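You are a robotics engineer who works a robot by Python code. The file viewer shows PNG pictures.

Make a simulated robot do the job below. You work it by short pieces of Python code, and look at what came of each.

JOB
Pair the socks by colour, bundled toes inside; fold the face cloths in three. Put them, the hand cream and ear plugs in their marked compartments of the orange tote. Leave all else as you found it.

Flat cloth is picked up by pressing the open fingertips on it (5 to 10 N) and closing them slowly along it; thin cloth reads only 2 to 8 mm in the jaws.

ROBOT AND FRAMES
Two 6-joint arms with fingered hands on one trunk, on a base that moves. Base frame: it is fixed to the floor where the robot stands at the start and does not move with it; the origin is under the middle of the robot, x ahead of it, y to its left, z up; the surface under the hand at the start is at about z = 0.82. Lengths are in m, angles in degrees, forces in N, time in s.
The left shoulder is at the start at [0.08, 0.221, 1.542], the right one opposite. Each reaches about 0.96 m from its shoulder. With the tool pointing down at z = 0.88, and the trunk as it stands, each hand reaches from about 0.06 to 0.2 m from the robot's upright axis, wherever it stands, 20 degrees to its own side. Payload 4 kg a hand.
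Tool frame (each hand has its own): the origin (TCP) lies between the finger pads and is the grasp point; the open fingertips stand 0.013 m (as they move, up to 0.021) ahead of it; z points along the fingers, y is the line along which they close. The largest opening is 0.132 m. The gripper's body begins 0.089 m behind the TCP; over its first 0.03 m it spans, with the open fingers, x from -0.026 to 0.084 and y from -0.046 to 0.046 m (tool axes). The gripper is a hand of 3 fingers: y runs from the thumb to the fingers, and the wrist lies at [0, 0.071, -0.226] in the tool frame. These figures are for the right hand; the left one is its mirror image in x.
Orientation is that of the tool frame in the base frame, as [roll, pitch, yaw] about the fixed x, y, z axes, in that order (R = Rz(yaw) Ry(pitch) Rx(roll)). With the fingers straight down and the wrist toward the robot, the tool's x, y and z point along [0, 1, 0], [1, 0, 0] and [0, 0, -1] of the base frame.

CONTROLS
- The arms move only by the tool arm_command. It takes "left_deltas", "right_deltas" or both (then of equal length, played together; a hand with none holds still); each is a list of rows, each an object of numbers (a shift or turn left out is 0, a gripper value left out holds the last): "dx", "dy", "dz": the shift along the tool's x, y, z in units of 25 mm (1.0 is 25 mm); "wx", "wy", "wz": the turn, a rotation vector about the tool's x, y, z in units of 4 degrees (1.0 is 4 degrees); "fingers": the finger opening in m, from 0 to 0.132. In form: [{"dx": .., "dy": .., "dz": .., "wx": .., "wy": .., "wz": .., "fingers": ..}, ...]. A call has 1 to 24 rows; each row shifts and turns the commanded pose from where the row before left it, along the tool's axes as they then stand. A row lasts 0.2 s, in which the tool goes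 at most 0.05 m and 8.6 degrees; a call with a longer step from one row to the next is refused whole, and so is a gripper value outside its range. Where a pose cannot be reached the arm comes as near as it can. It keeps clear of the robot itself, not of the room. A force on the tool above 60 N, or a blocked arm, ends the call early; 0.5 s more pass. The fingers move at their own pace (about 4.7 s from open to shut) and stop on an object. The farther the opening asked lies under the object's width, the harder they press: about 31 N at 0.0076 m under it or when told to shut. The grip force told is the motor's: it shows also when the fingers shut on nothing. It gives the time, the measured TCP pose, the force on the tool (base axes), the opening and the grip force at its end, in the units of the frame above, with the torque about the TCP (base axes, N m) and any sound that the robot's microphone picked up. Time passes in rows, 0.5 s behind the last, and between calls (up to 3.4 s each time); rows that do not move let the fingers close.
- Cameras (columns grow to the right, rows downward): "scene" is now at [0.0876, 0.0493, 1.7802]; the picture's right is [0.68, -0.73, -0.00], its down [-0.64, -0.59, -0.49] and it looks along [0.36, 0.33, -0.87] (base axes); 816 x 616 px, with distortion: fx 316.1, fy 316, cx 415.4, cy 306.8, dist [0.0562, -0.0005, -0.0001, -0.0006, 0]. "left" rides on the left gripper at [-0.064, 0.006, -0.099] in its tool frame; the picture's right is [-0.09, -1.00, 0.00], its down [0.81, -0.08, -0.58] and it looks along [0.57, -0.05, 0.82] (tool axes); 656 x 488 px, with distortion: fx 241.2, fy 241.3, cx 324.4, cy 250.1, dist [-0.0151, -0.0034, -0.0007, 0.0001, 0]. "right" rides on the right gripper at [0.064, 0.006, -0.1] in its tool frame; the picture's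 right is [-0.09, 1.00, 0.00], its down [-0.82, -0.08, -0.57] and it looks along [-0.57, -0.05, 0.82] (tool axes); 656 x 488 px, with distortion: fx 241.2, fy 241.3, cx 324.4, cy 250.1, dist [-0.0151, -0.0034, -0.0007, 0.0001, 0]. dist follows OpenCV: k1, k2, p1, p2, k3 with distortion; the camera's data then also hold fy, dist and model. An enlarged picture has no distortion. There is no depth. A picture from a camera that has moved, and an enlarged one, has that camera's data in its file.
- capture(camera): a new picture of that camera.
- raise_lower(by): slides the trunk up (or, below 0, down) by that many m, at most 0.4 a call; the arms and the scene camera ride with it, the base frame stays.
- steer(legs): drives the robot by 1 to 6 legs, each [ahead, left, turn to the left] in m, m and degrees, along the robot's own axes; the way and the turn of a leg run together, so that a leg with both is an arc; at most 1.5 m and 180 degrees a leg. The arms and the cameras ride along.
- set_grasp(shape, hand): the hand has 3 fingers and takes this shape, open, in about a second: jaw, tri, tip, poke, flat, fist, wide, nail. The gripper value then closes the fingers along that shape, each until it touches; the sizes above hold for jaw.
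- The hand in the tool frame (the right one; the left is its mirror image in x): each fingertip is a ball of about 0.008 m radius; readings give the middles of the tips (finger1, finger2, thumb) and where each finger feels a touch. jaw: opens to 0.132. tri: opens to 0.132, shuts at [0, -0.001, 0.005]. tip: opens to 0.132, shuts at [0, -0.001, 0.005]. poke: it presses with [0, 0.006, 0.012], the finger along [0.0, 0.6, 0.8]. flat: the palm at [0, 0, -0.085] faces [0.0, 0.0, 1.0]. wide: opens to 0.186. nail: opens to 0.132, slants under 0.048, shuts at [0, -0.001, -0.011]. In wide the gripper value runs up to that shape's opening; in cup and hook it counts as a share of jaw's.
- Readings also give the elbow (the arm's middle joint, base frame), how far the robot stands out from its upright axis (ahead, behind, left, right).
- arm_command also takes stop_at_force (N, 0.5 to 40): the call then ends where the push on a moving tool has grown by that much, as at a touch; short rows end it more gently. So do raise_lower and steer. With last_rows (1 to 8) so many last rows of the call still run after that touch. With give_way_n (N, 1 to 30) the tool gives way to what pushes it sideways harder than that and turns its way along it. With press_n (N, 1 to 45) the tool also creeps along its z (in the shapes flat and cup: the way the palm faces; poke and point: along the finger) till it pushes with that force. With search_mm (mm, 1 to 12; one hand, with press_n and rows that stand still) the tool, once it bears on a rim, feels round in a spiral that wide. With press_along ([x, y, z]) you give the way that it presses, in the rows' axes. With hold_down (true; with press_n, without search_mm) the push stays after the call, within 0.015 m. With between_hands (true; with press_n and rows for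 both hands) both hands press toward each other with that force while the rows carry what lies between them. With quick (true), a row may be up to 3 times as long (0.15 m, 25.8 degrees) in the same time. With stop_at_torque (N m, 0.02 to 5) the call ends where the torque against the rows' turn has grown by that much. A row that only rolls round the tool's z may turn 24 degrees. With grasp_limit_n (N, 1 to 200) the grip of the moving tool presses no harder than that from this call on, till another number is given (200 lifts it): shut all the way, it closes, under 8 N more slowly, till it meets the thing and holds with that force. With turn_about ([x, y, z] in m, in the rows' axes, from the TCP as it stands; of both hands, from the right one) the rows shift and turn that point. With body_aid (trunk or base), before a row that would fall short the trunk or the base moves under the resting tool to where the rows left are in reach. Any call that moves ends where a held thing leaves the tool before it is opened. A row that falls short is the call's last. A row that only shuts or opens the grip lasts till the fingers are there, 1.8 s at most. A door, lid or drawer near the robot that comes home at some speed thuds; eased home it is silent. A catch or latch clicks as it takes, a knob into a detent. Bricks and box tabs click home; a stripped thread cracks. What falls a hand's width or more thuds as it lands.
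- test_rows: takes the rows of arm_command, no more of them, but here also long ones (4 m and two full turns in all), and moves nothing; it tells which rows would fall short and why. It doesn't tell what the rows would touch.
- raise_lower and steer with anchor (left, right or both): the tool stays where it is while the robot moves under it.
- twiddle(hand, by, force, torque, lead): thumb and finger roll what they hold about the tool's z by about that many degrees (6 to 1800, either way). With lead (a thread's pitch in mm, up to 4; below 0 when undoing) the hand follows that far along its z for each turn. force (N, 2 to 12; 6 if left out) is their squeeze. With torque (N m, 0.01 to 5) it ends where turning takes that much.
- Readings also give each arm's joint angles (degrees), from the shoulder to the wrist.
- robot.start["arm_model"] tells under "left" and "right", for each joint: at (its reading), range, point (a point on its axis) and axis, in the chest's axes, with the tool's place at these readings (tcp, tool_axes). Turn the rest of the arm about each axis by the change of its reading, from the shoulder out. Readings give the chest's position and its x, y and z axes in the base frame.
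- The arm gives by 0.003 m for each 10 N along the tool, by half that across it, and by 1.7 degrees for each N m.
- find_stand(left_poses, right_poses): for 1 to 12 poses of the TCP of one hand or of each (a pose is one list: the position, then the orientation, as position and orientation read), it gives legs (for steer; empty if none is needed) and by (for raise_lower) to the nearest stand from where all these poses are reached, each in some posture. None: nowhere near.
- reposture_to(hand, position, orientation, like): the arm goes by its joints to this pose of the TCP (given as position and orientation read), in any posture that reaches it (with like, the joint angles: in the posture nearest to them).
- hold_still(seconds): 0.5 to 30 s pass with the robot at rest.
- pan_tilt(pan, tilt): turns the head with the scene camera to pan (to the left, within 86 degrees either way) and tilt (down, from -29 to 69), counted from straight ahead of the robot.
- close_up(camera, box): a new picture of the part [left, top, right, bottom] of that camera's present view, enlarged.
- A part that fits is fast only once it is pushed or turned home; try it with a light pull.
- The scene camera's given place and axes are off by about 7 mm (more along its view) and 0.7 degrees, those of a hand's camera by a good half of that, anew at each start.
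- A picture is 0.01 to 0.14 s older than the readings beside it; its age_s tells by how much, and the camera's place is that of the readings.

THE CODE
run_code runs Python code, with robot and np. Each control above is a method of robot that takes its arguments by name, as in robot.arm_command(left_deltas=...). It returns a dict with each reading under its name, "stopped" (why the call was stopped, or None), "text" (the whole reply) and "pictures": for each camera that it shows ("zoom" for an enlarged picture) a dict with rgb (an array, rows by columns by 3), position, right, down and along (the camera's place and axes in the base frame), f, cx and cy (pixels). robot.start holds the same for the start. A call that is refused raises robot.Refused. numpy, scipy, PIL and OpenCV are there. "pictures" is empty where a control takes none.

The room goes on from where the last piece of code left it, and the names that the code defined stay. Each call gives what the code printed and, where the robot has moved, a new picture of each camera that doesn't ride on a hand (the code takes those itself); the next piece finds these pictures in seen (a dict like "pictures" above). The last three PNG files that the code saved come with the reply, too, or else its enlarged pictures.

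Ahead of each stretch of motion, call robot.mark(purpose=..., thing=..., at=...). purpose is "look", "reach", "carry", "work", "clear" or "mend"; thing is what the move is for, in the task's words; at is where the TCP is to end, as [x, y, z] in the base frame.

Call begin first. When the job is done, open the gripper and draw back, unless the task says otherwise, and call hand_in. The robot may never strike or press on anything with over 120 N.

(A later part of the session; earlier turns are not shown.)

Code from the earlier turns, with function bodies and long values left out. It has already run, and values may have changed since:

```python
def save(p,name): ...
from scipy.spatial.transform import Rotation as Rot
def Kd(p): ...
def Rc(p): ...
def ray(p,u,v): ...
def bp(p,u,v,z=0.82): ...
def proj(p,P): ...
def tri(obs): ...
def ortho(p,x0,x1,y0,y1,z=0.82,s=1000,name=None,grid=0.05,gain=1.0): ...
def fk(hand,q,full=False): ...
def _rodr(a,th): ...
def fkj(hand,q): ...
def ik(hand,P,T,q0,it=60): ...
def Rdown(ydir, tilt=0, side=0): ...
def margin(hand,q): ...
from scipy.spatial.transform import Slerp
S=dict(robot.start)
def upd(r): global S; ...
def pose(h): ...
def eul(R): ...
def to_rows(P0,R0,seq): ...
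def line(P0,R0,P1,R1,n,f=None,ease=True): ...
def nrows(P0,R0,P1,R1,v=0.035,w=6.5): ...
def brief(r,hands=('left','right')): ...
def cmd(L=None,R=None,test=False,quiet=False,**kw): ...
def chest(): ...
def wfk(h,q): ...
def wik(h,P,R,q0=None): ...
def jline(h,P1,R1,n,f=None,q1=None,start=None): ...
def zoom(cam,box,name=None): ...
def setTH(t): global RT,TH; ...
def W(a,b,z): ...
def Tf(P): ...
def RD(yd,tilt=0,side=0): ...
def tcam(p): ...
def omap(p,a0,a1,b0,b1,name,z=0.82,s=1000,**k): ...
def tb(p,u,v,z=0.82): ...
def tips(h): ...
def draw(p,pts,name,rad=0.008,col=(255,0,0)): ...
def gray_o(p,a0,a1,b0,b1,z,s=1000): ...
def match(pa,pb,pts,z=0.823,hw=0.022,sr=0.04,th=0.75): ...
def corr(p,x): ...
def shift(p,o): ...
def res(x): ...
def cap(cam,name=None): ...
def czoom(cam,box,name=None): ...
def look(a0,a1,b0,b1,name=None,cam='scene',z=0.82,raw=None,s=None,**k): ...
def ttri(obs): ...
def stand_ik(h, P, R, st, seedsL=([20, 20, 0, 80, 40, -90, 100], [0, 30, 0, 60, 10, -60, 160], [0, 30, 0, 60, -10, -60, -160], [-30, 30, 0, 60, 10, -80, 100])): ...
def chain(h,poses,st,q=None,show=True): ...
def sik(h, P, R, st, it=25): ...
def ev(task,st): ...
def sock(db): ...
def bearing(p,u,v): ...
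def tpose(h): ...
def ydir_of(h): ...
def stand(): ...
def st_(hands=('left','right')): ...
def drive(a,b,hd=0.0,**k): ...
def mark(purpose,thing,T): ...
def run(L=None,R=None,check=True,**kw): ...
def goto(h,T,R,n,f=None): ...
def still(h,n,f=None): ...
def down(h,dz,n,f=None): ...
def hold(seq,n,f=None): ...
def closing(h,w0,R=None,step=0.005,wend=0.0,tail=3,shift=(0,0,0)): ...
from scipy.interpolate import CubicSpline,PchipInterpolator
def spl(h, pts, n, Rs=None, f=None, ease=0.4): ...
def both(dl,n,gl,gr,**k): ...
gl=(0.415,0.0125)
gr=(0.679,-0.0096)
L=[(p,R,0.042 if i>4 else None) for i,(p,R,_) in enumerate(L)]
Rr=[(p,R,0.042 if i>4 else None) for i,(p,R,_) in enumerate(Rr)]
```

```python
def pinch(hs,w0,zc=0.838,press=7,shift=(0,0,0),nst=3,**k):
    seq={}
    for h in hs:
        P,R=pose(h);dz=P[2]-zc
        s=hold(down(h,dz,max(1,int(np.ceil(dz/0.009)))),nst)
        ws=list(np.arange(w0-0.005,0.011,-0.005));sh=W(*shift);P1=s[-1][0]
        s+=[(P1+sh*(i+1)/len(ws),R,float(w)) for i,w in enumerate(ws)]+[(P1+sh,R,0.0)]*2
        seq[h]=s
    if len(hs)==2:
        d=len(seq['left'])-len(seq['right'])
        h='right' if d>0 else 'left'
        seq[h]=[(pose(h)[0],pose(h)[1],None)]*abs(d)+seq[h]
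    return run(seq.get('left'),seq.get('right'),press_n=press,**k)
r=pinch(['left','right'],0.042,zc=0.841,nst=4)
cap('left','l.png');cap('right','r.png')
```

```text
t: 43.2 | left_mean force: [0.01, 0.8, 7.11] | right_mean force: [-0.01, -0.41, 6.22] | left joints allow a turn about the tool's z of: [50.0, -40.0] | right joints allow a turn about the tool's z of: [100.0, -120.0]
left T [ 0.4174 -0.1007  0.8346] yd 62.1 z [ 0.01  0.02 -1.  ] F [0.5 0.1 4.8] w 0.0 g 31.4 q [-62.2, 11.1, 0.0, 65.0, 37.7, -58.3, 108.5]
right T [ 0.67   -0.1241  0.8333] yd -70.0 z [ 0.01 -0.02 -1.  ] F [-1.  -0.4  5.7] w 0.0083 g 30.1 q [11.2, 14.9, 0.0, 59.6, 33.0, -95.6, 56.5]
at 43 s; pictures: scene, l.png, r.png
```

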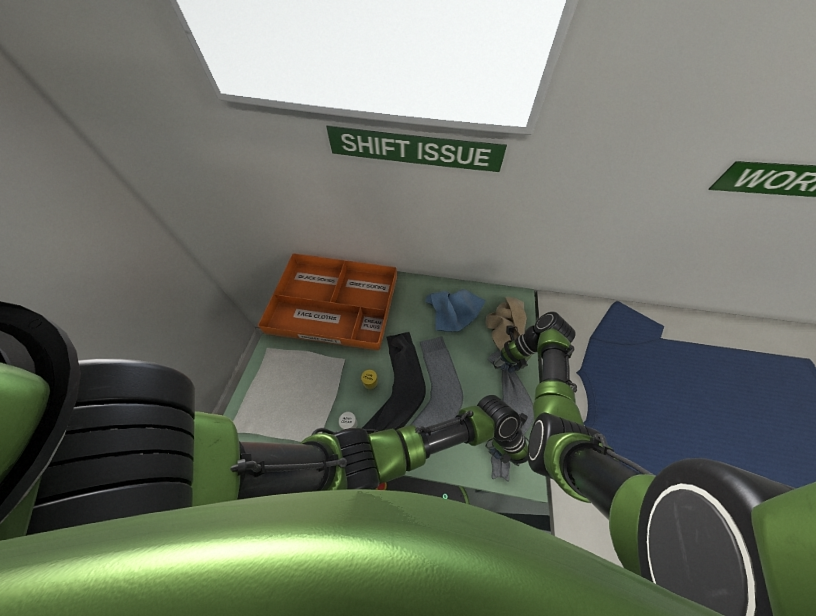

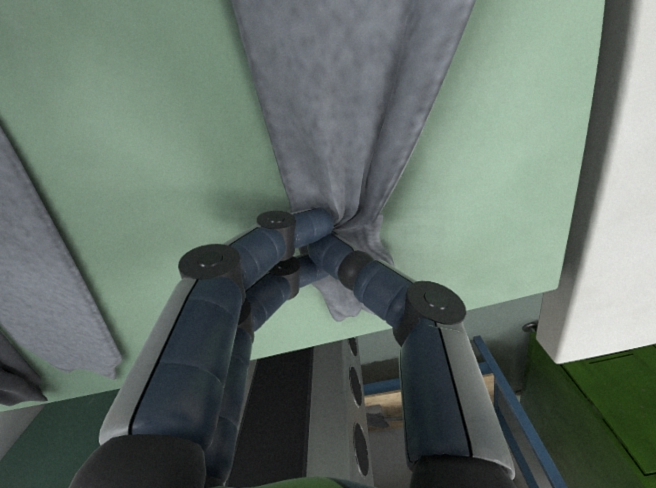

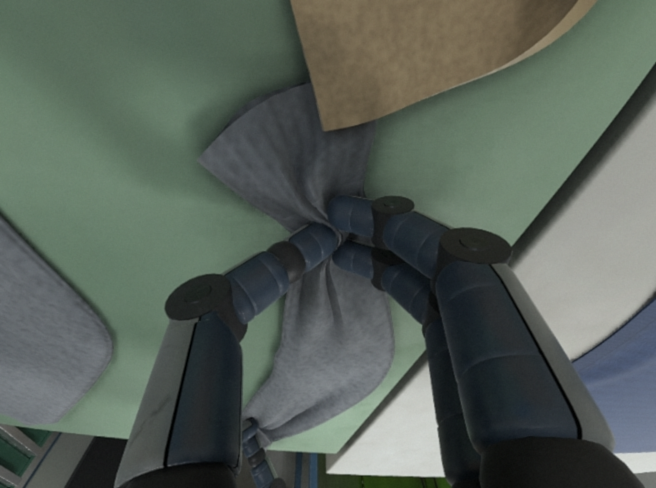

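```python
czoom('left',[250,170,420,330],'z1.png');print(S['left_fingertips'],S['right_fingertips'])
mark('carry','grey sock',(0.416,0.124,0.84))
gl=(0.4174,-0.1007);gr=(0.67,-0.1241)
r=both([(-0.003,0.008,0.843),(-0.008,0.03,0.856)],4,gl,gr)
czoom('left',[200,130,470,370],'z2.png');cap('right','r.png')
```

```text
[[-0.0114, 0.0029, 0.0034], [0.0123, -0.0004, 0.0037], [-0.0002, -0.0012, 0.0006]] [[0.0116, 0.0068, 0.0033], [-0.0123, 0.0067, 0.0025], [0.0003, -0.0056, -0.0007]]
t: 44.7 | left joints allow a turn about the tool's z of: [40.0, -40.0] | right joints allow a turn about the tool's z of: [100.0, -120.0]
left T [ 0.4093 -0.0696  0.8536] yd 62.1 z [ 0.01  0.02 -1.  ] F [ 0.3  0.3 -0.2] w 0.0 g 31.1 q [-61.2, 4.9, 0.0, 76.4, 36.2, -63.1, 111.1]
right T [ 0.6615 -0.0945  0.8534] yd -70.0 z [ 0.01 -0.02 -1.  ] F [-0.  -0.6  0.2] w 0.008 g 30.6 q [7.6, 11.2, 0.0, 68.3, 34.4, -97.8, 62.2]
at 45 s; pictures: scene, z1.png, z2.png, r.png
```

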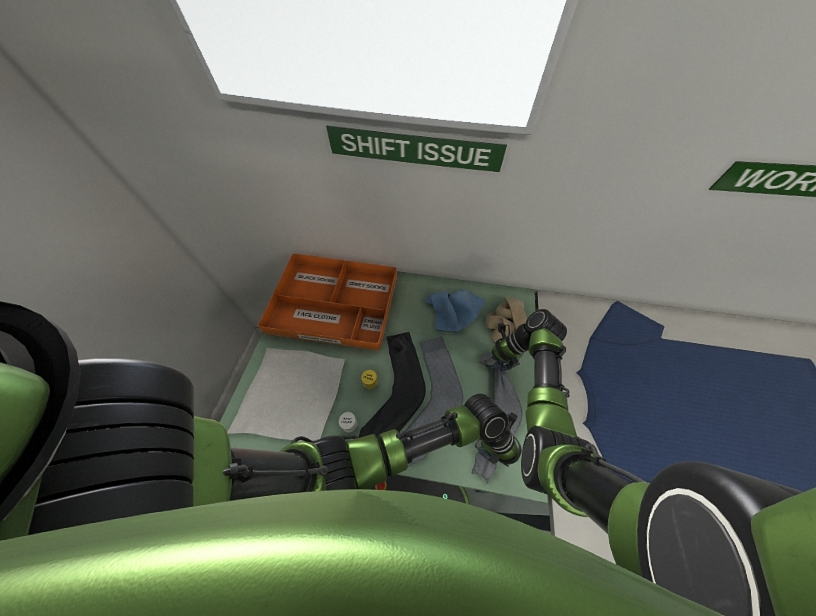

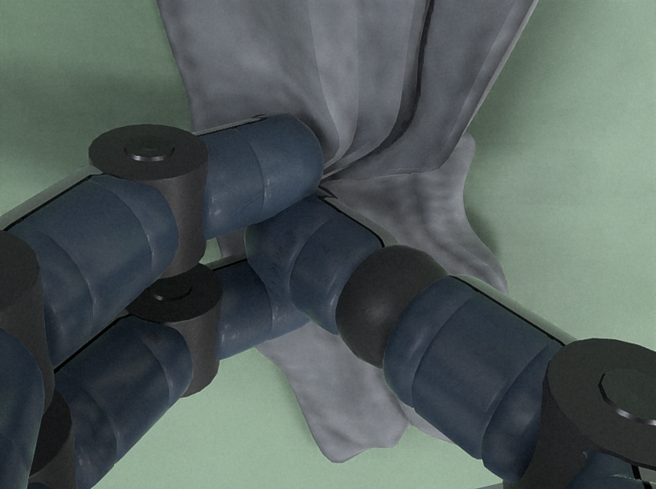

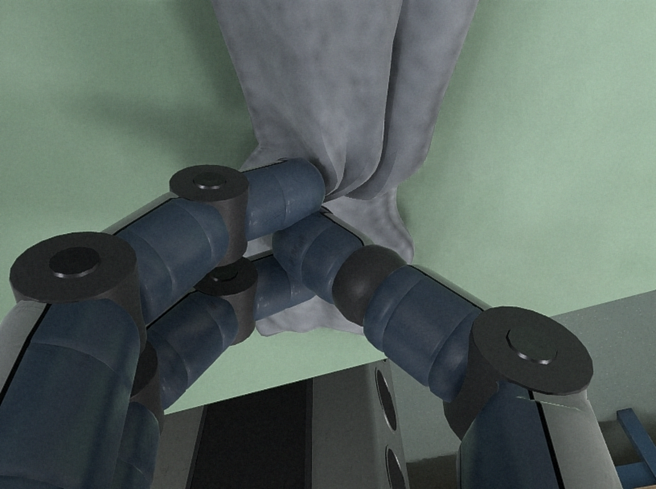

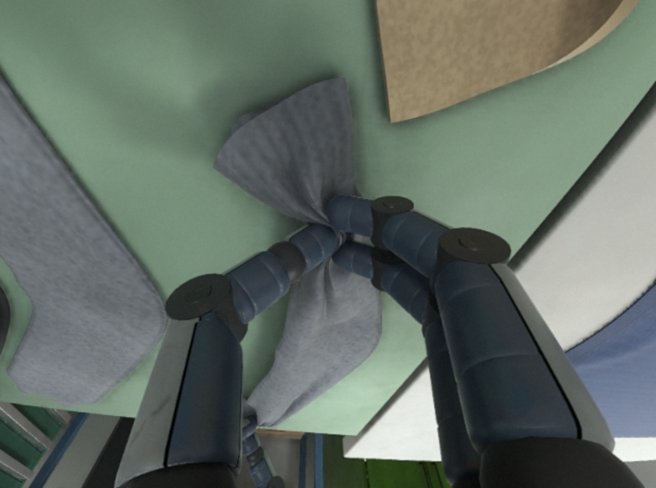

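```python
r=both([(-0.006,0.05,0.895),(-0.002,0.10,0.925),(0,0.16,0.918)],8,gl,gr)
cap('left','l.png');cap('right','r.png');look(0.30,0.80,-0.15,0.3,raw='z1.png')
```

```text
t: 47.5 | left joints allow a turn about the tool's z of: [50.0, -50.0] | right joints allow a turn about the tool's z of: [80.0, -30.0]
left T [0.4171 0.0597 0.9176] yd 62.1 z [ 0.01  0.02 -1.  ] F [ 0.   0.1 -0.2] w 0.0 g 31.3 q [-47.7, -12.1, 0.0, 104.8, 36.8, -80.3, 106.9]
right T [0.6692 0.0356 0.9179] yd -70.0 z [ 0.01 -0.02 -1.  ] F [-0.  -0.2  0. ] w 0.008 g 31.1 q [-9.1, 10.9, 0.0, 79.6, 38.5, -96.7, 82.2]
at 48 s; pictures: scene, l.png, r.png, z1.png
```

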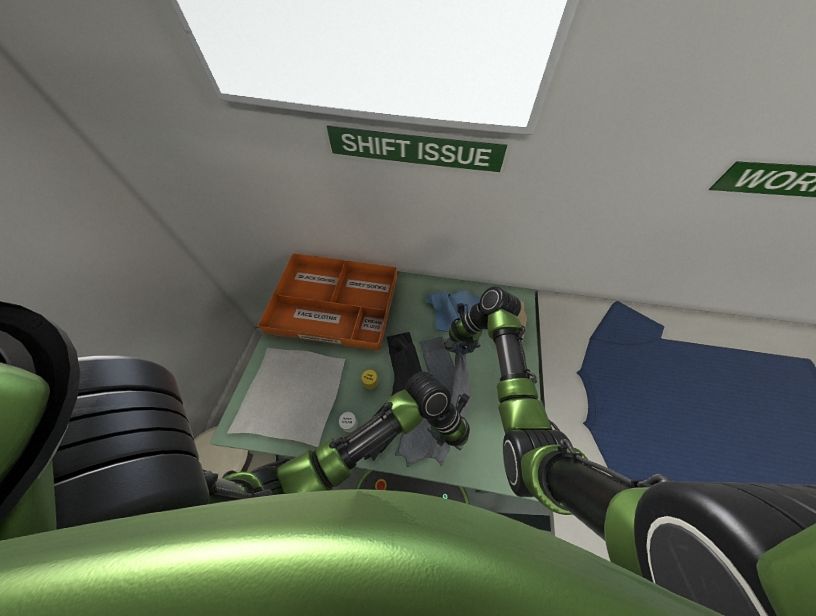

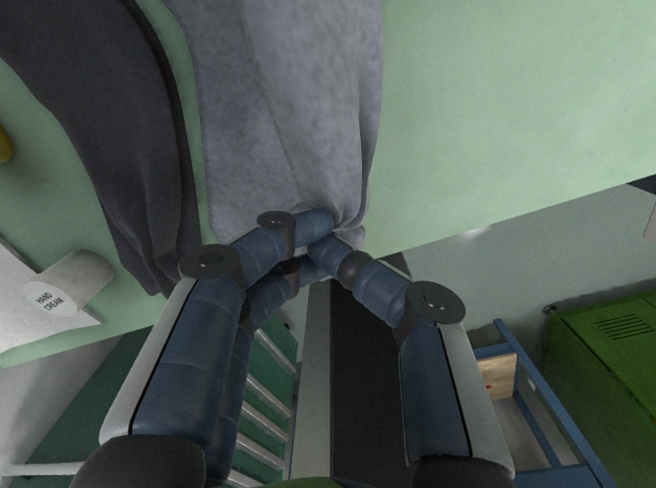

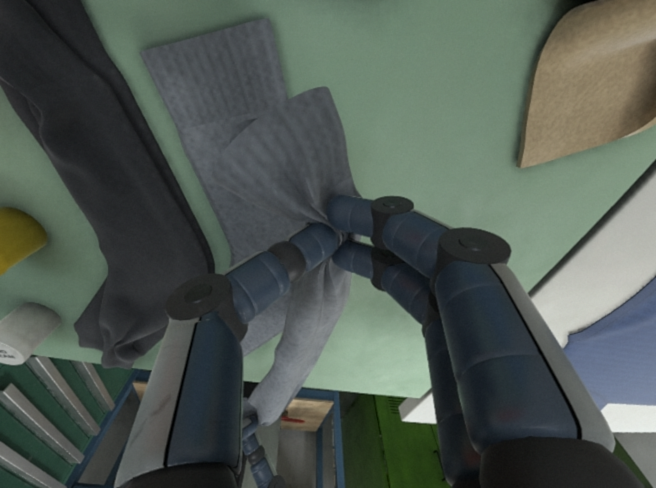

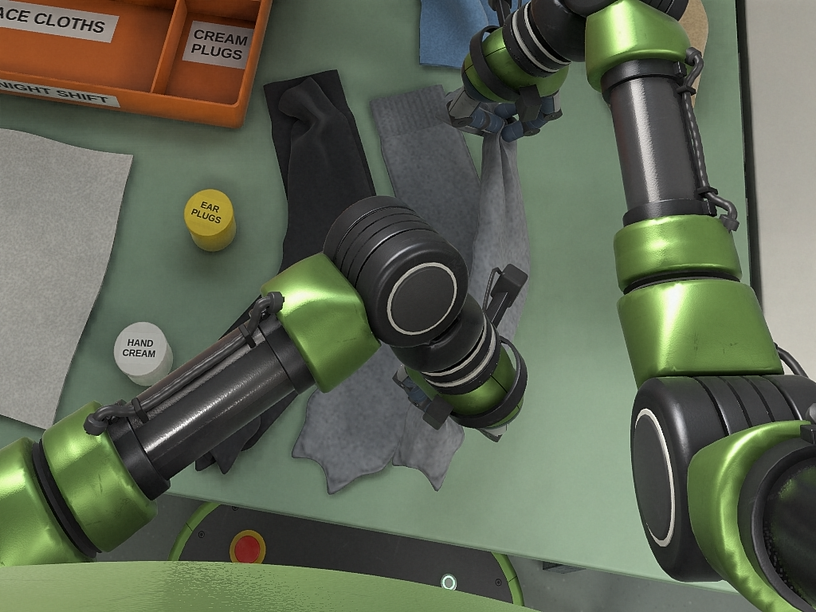

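```python
r=both([(0,0.162,0.895),(0,0.176,0.871),(0,0.203,0.852),(0.001,0.224,0.838)],9,gl,gr)
mark('clear','grey sock',(0.418,0.123,0.838))
r=run(still('left',1)+still('left',2,0.052),still('right',1)+still('right',2,0.052),press_n=2.5)
cap('left','l.png');cap('right','r.png')
```

```text
t: 49.8 | left joints allow a turn about the tool's z of: [80.0, -60.0] | right joints allow a turn about the tool's z of: [80.0, -120.0]
left T [0.4187 0.1235 0.8381] yd 62.1 z [ 0.01  0.02 -1.  ] F [ 0.5 -0.5  1.8] w 0.0 g 31.5 q [-37.8, -16.1, 0.0, 94.6, 39.7, -75.3, 90.0]
right T [0.6711 0.1002 0.8387] yd -70.0 z [ 0.01 -0.02 -1.  ] F [-0.1 -0.8  1.3] w 0.008 g 31.3 q [-16.9, 17.5, 0.0, 56.8, 39.6, -79.3, 78.1]
t: 52.0 | left_mean force: [0.35, -0.03, 0.8] | right_mean force: [0.4, -0.67, 1.47] | left joints allow a turn about the tool's z of: [80.0, -60.0] | right joints allow a turn about the tool's z of: [80.0, -90.0]
left T [0.4182 0.1238 0.8373] yd 62.1 z [ 0.01  0.02 -1.  ] F [ 0.  -0.3  0.2] w 0.0552 g 0.1 q [-37.8, -16.1, 0.0, 94.5, 39.7, -75.2, 89.9]
right T [0.6707 0.1005 0.8385] yd -70.0 z [ 0.01 -0.01 -1.  ] F [-0.  -0.1  2.1] w 0.0554 g 0.0 q [-16.8, 17.4, 0.0, 56.8, 39.8, -79.3, 78.0]
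at 52 s; pictures: scene, l.png, r.png
```

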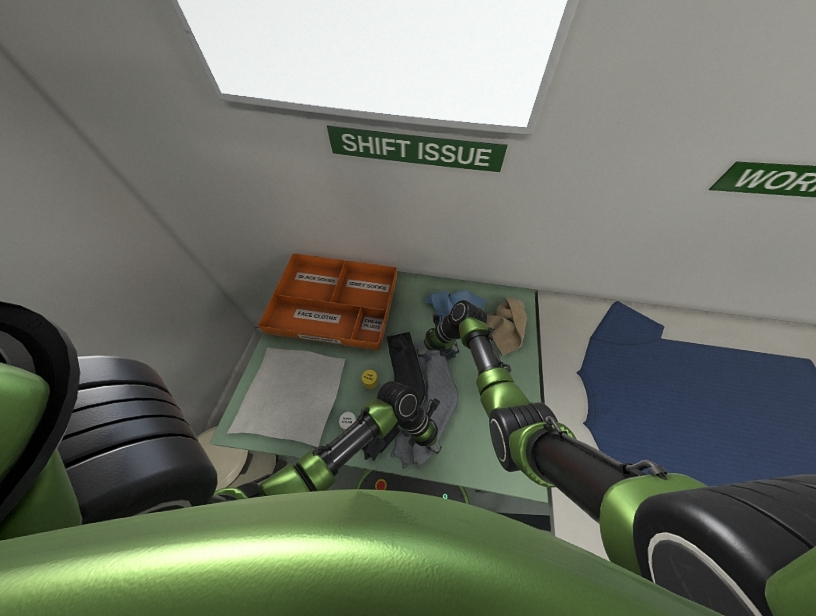

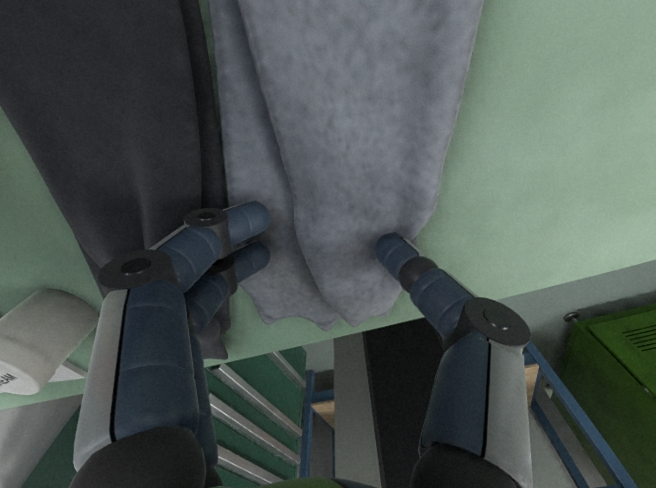

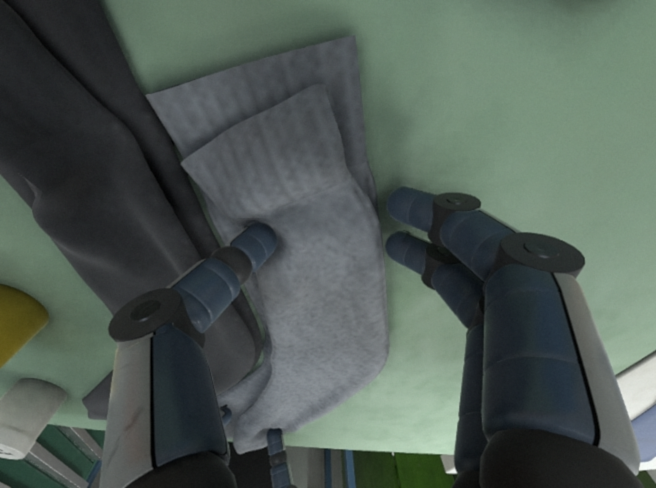

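```python
mark('reach','sock toes',(0.50,0.0,0.93))
L=spl('left',[(0.42,0.13,0.89),(0.44,0.22,0.96),(0.52,0.42,0.99)],13,Rs=RD(100));Rr=spl('right',[(0.668,0.095,0.88),(0.60,0.05,0.925),(0.50,0.0,0.93)],13,Rs=RD(-50,6))
r=run(L,Rr)
zK4=look(0.31,0.77,-0.05,0.36,'o0.png',z=0.828,gain=1.7);cap('right','r.png')
```

```text
t: 55.7 | left joints allow a turn about the tool's z of: [0.0, -70.0] | right joints allow a turn about the tool's z of: [90.0, -10.0]
left T [0.5198 0.4203 0.9891] yd 100.0 z [-0. -0. -1.] F [-0.5  0.2 -0.6] w 0.0518 g 0.0 q [29.1, -11.0, 0.0, 115.5, 41.5, -113.8, 84.6]
right T [ 5.000e-01 -3.000e-04  9.294e-01] yd -49.9 z [ 0.07 -0.08 -0.99] F [ 0.6  0.2 -0.2] w 0.0522 g 0.0 q [-12.8, -14.0, 0.0, 109.2, 31.7, -108.9, 70.0]
at 56 s; pictures: scene, o0.png, r.png
```

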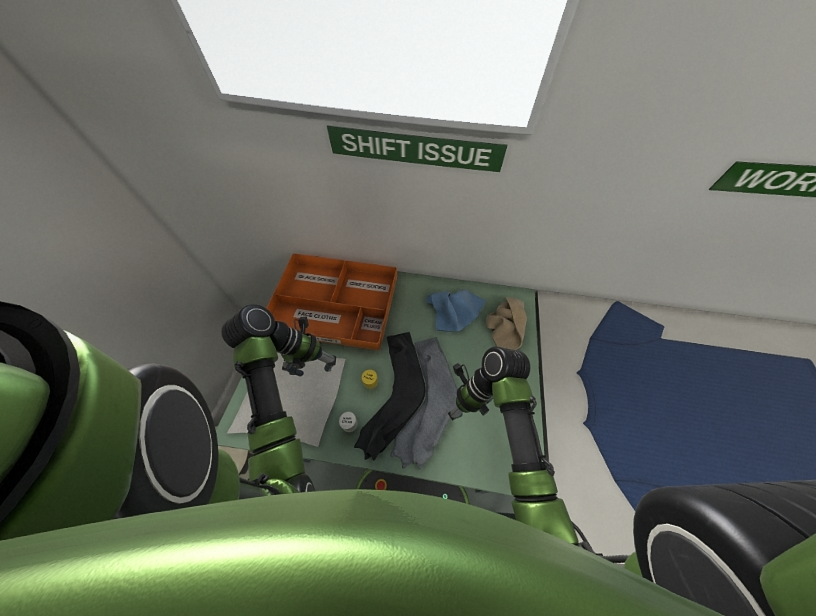

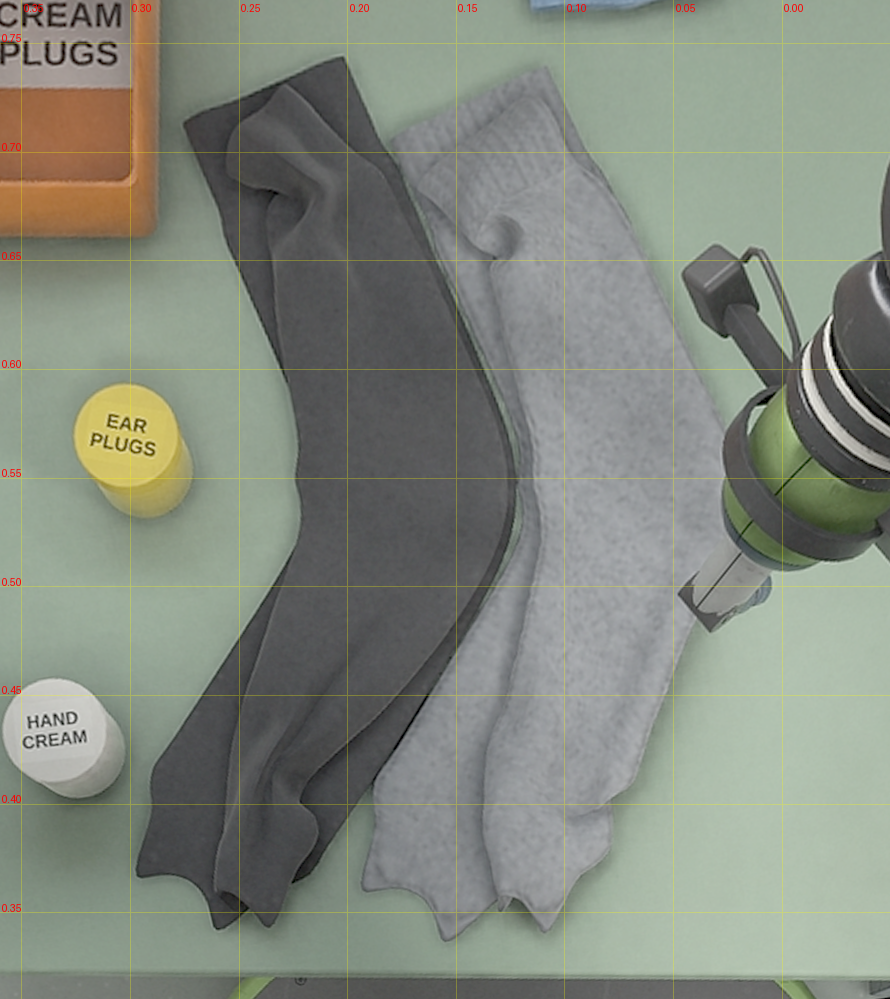

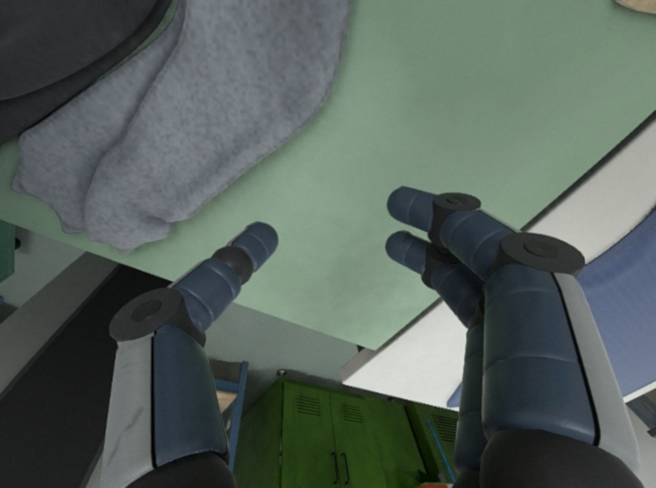

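```python
mark('reach','grey sock toes',(0.378,0.133,0.838))
Rr=spl('right',[(0.42,0.09,0.895),(0.378,0.133,0.856)],9,Rs=RD(-95,1.0),f=0.07)
r=run(None,Rr)
p=cap('right');draw(p,[t-np.array([0,0,0.02]) for t in tips('right')],'r0.png')
r=pinch(['right'],0.07,zc=0.843,nst=4)
cap('right','r.png');czoom('right',[230,150,440,320],'z1.png');print(S['right_fingertips'])
```

```text
t: 58.2 | right joints allow a turn about the tool's z of: [20.0, -110.0]
right T [0.3777 0.133  0.856 ] yd -95.0 z [-0.   -0.02 -1.  ] F [ 0.4 -0.3  0.6] w 0.0698 g 0.1 q [-52.9, -24.1, 0.0, 103.4, 26.4, -47.7, 136.0]
t: 64.0 | left_mean force: [-0.54, 0.32, -0.5] | right_mean force: [0.3, -0.02, 4.87] | right joints allow a turn about the tool's z of: [20.0, -120.0]
right T [0.3777 0.1328 0.833 ] yd -95.0 z [ 0.   -0.02 -1.  ] F [0.2 0.1 6.1] w 0.0122 g 31.2 q [-52.9, -23.1, 0.0, 98.7, 28.0, -44.4, 133.6]
[[0.0114, 0.0102, 0.003], [-0.0114, 0.009, 0.0031], [0.0009, -0.007, 0.0011]]
at 64 s; pictures: scene, r0.png, r.png, z1.png
```

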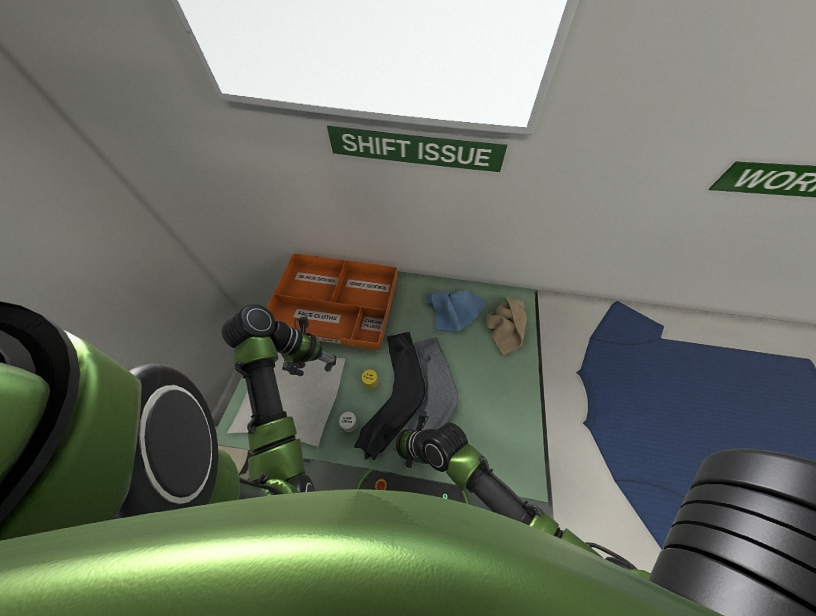

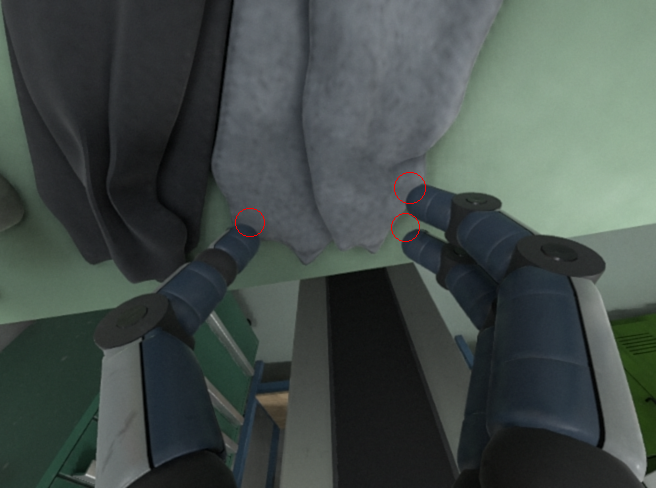

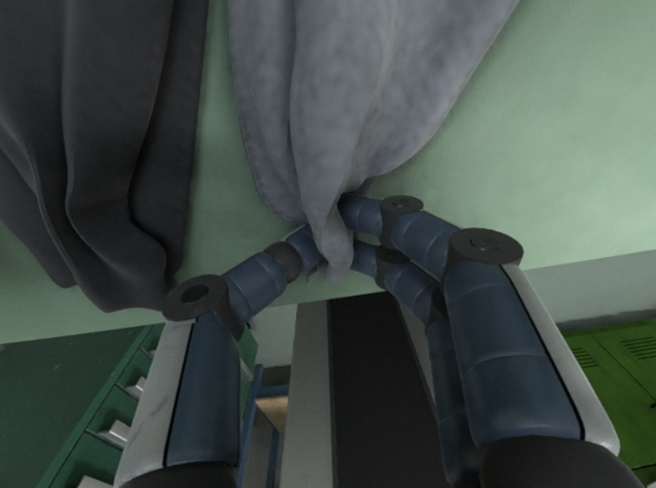

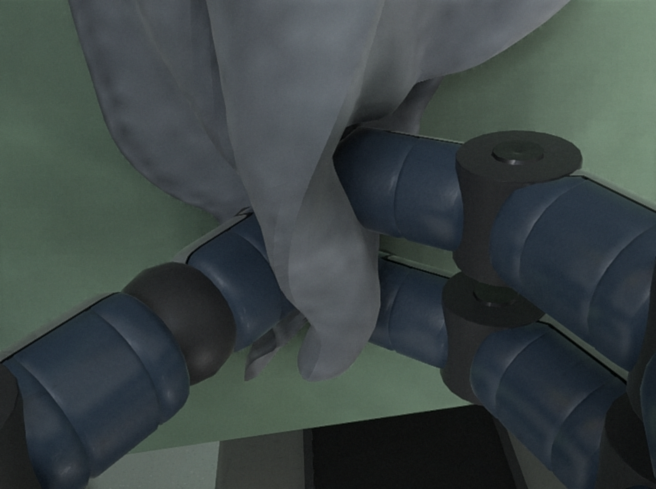

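```python
mark('work','grey sock pair',(0.565,0.075,0.85))
print([round(sik('right',P,R,stand())[0]) for P,R in [((0.46,0.105,0.915),Rdown(-92,0,-12)),((0.565,0.075,0.855),Rdown(-90,0,-25)),((0.565,0.185,0.855),Rdown(-90,0,-25))]])
Rr=spl('right',[(0.386,0.13,0.865),(0.415,0.12,0.90),(0.455,0.107,0.915)],7,Rs=RD(-92,0,-12))
r=run(None,Rr)
cap('right','r.png');p=cap('left');uv=proj(p,W(0.45,0.11,0.87))[0];print(uv);czoom('left',[max(0,uv[0]-90),uv[1]-70,min(656,uv[0]+90),uv[1]+70],'z2.png');look(0.31,0.65,-0.05,0.3,raw='z1.png')
```

```text
[35, 26, 38]
t: 65.9 | right joints allow a turn about the tool's z of: [40.0, -60.0]
right T [0.4555 0.1075 0.9128] yd -92.0 z [-0.21  0.01 -0.98] F [-0.3 -0.4  0.4] w 0.0118 g 31.2 q [-28.0, -14.2, 0.0, 104.7, 40.1, -79.4, 121.3]
[541.67247085 290.07425013]
at 66 s; pictures: scene, r.png, z2.png, z1.png
```

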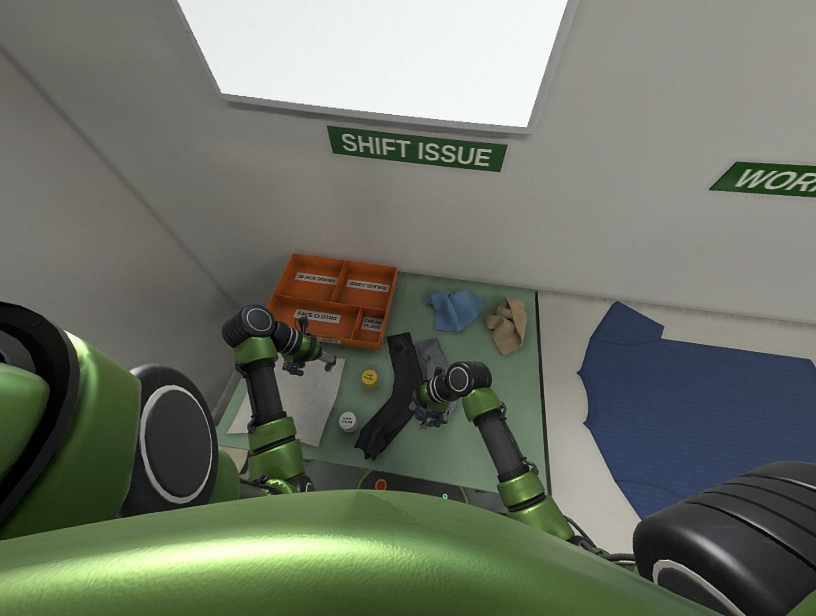

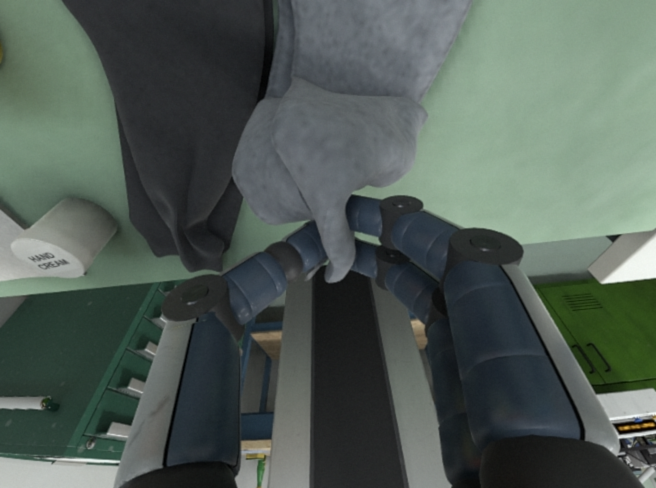

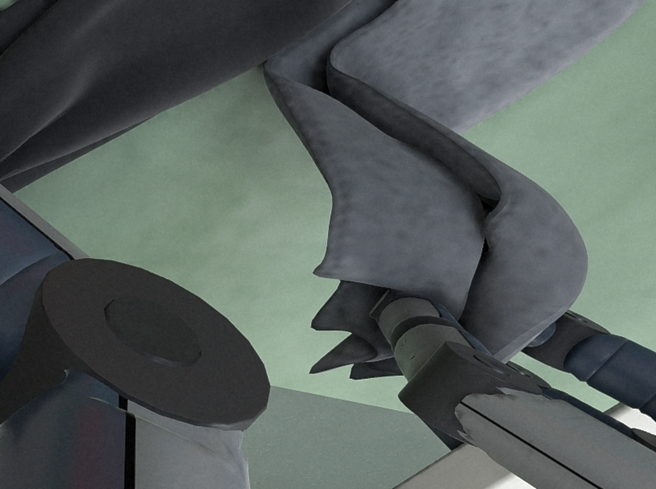

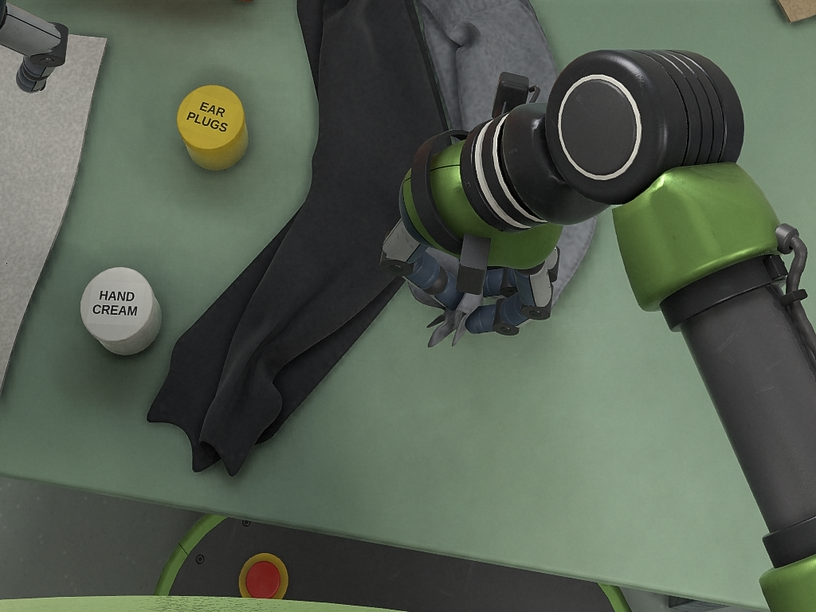

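```python
Rr=spl('right',[(0.505,0.092,0.91),(0.55,0.078,0.886),(0.572,0.072,0.856)],8,Rs=RD(-90,0,-25))
r=run(None,Rr)
def side(cam,T,name,hw=90):
    p=cap(cam);uv=proj(p,W(*T))[0];H,Wd=p['rgb'].shape[:2]
    u=np.clip(uv[0],hw,Wd-hw);v=np.clip(uv[1],hw*.75,H-hw*.75)
    return czoom(cam,[u-hw,v-hw*.75,u+hw,v+hw*.75],name)
cap('right','r.png');side('left',(0.55,0.08,0.85),'z2.png');look(0.40,0.70,-0.05,0.25,raw='z1.png')
```

```text
t: 68.0 | right joints allow a turn about the tool's z of: [60.0, -80.0]
right T [0.5718 0.0717 0.8564] yd -90.1 z [-0.42 -0.   -0.91] F [-0.5 -1.1  2.3] w 0.0118 g 30.8 q [-13.3, 11.1, 0.0, 65.0, 44.4, -89.3, 107.2]
at 68 s; pictures: scene, r.png, z2.png, z1.png
```

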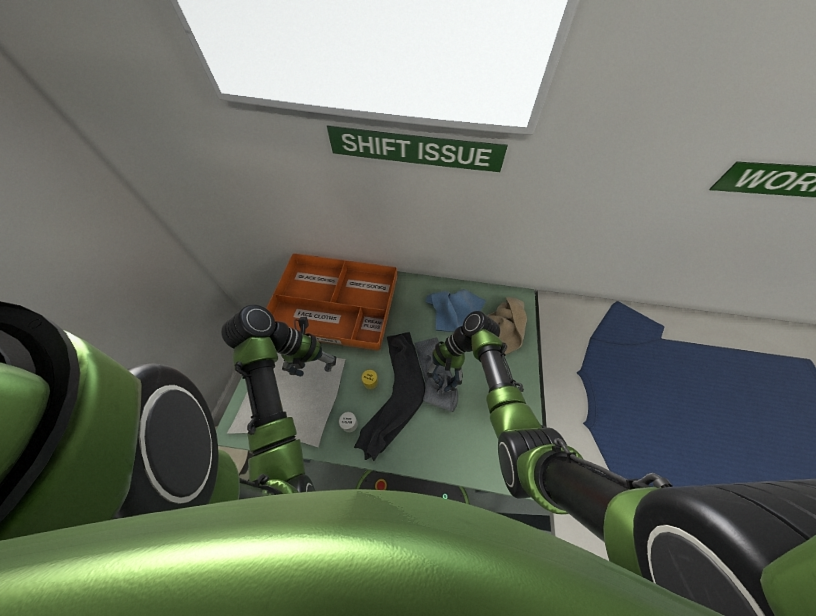

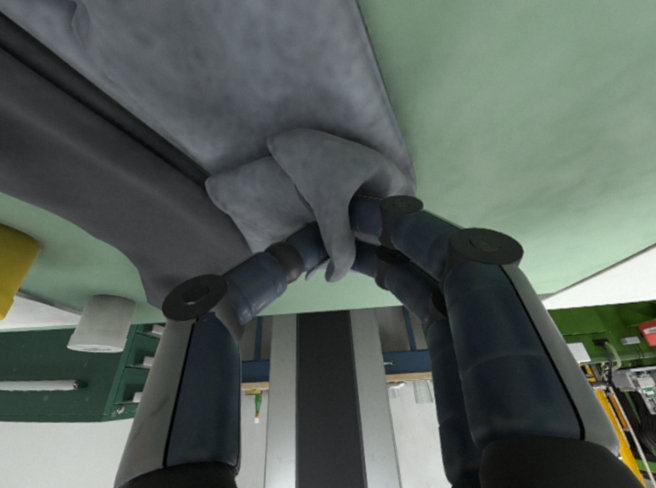

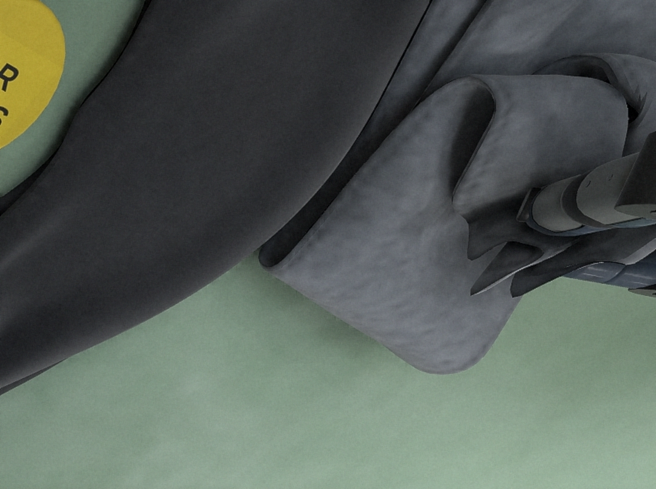

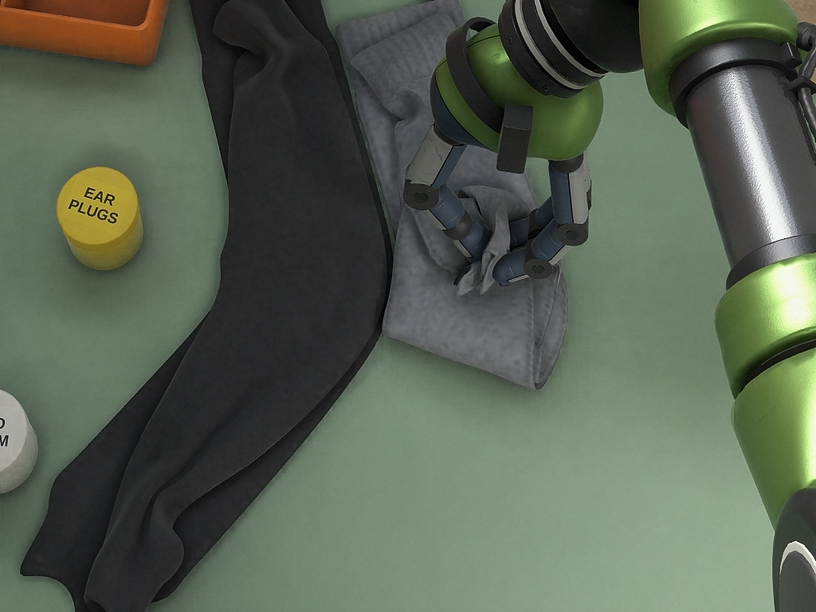

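```python
mark('clear','grey sock pair',(0.575,0.072,0.90))
r=run(None,still('right',1,0.04))
mark('reach','black sock toes',(0.381,0.243,0.838))
Rr=spl('right',[(0.582,0.073,0.895),(0.53,0.12,0.93),(0.40,0.225,0.915),(0.381,0.243,0.865)],15,Rs=RD(-85,1.0))
Rr=[(p,R,0.064 if i>3 else None) for i,(p,R,_) in enumerate(Rr)]
r=run(None,Rr)
p=cap('right');draw(p,[t-np.array([0,0,0.028]) for t in tips('right')],'r0.png')
zK5=look(0.31,0.77,-0.05,0.36,'o0.png',z=0.828,gain=1.7)
```

```text
t: 69.1 | left_mean force: [-0.5, 0.3, -0.62] | right_mean force: [-0.04, -1.25, 1.76] | right joints allow a turn about the tool's z of: [60.0, -80.0]
right T [0.5719 0.072  0.8558] yd -90.1 z [-0.42 -0.   -0.91] F [-0.1 -1.2  1.3] w 0.0418 g 0.0 q [-13.4, 11.1, 0.0, 65.0, 44.4, -89.1, 107.2]
t: 72.9 | right joints allow a turn about the tool's z of: [20.0, -110.0]
right T [0.3806 0.2431 0.8658] yd -84.7 z [-0.   -0.02 -1.  ] F [ 0.3 -0.2  0.1] w 0.0634 g 0.1 q [-62.7, -9.4, 0.0, 93.6, 24.9, -52.6, 138.4]
at 73 s; pictures: scene, r0.png, o0.png
```

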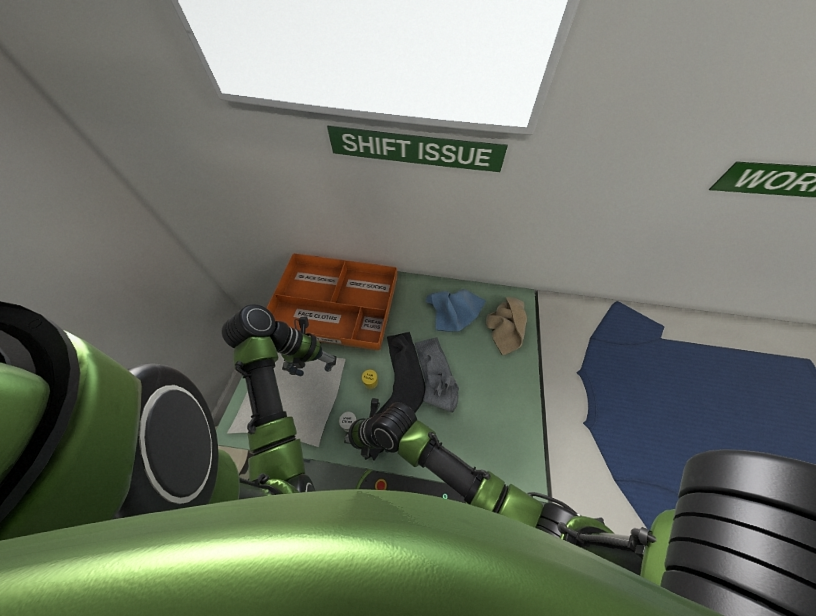

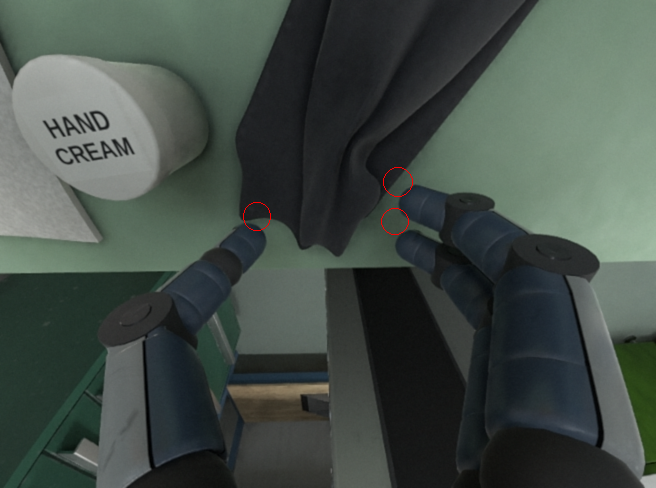

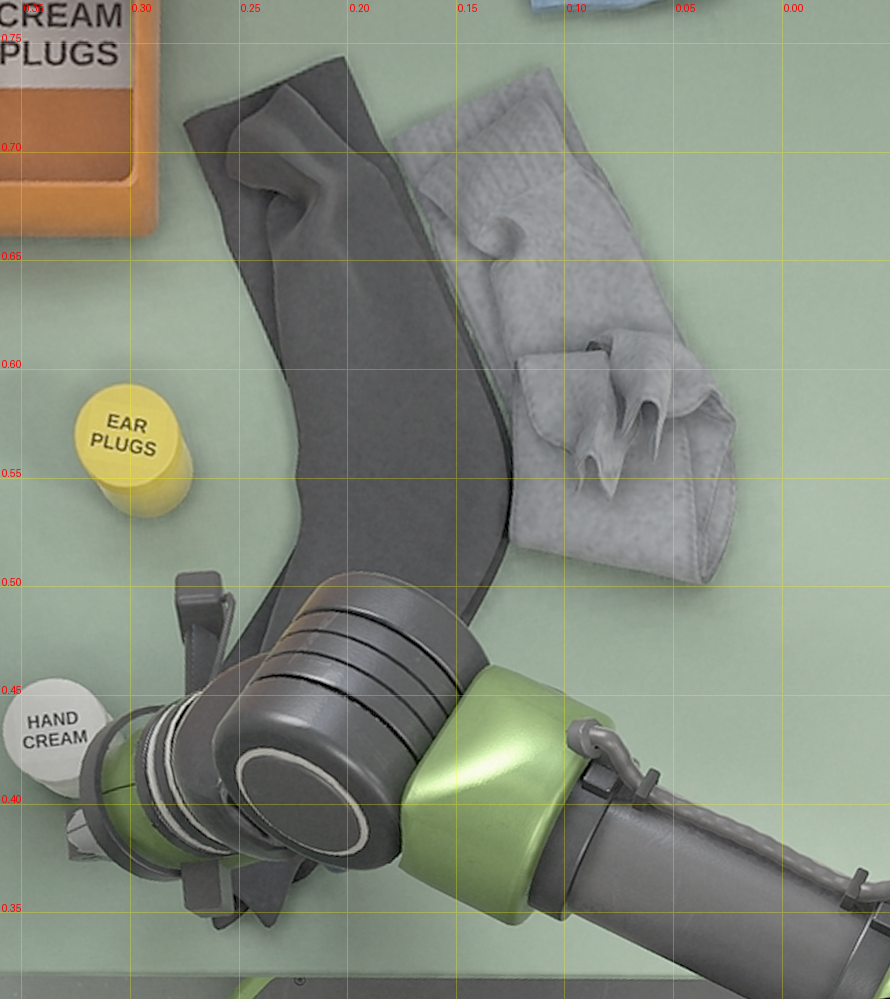

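```python
r=run(None,spl('right',[(0.388,0.241,0.848)],2))
r=pinch(['right'],0.064,zc=0.842,nst=4)
czoom('right',[230,150,440,320],'z1.png')
if S['right_width']>0.004:
    mark('work','black sock pair',(0.55,0.183,0.856))
    r=run(None,spl('right',[(0.395,0.237,0.865),(0.42,0.227,0.898),(0.455,0.214,0.91)],7,Rs=RD(-87,0,-12)))
    cap('right','r.png');side('left',(0.45,0.21,0.87),'z2.png',hw=110)
```

```text
t: 73.8 | right joints allow a turn about the tool's z of: [20.0, -120.0]
right T [0.3882 0.2406 0.848 ] yd -84.7 z [-0.   -0.02 -1.  ] F [-0.5  0.8  0.6] w 0.0634 g 0.0 q [-61.2, -8.6, 0.0, 89.7, 26.9, -50.5, 135.0]
t: 82.4 | left_mean force: [-0.49, 0.27, -0.66] | right_mean force: [0.28, -0.49, 6.68] | right joints allow a turn about the tool's z of: [20.0, -320.0]
right T [0.3882 0.2413 0.8347] yd -84.8 z [-0.   -0.01 -1.  ] F [-0.  -0.6  6.7] w 0.0018 g 31.2 q [-61.2, -7.9, 0.0, 86.8, 28.0, -48.2, 133.4]
at 82 s; pictures: scene, z1.png
```

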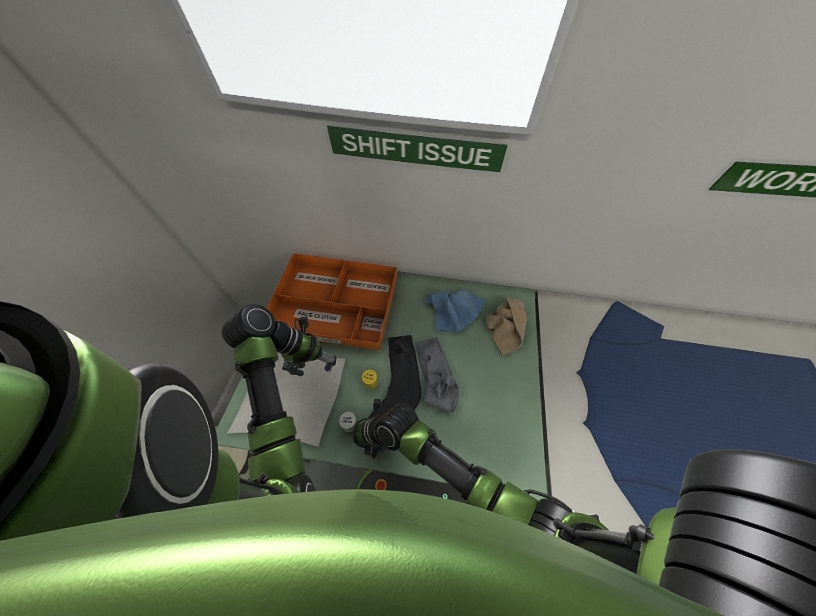

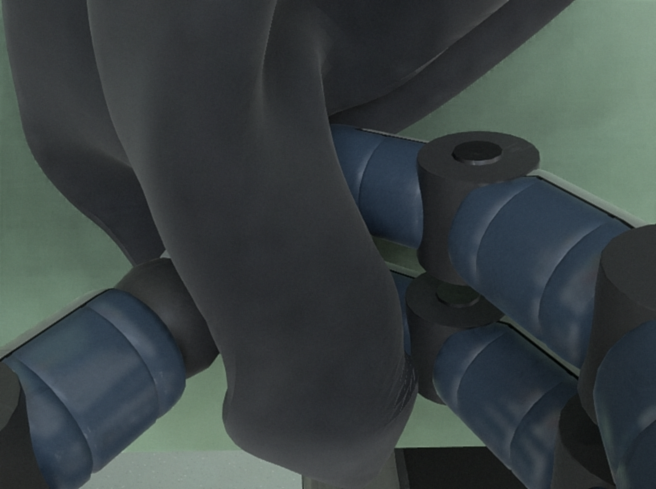

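```python
cap('right','r.png');side('left',(0.39,0.24,0.84),'z2.png',hw=70);look(0.31,0.77,-0.05,0.36,'o0.png',z=0.828,gain=1.7);print(S['right_fingertips'])
```

```text
[[0.0116, 0.0062, 0.0055], [-0.0119, 0.0042, 0.0053], [-0.0005, -0.0093, 0.0031]]
at 82 s; pictures: r.png, z2.png, o0.png
```

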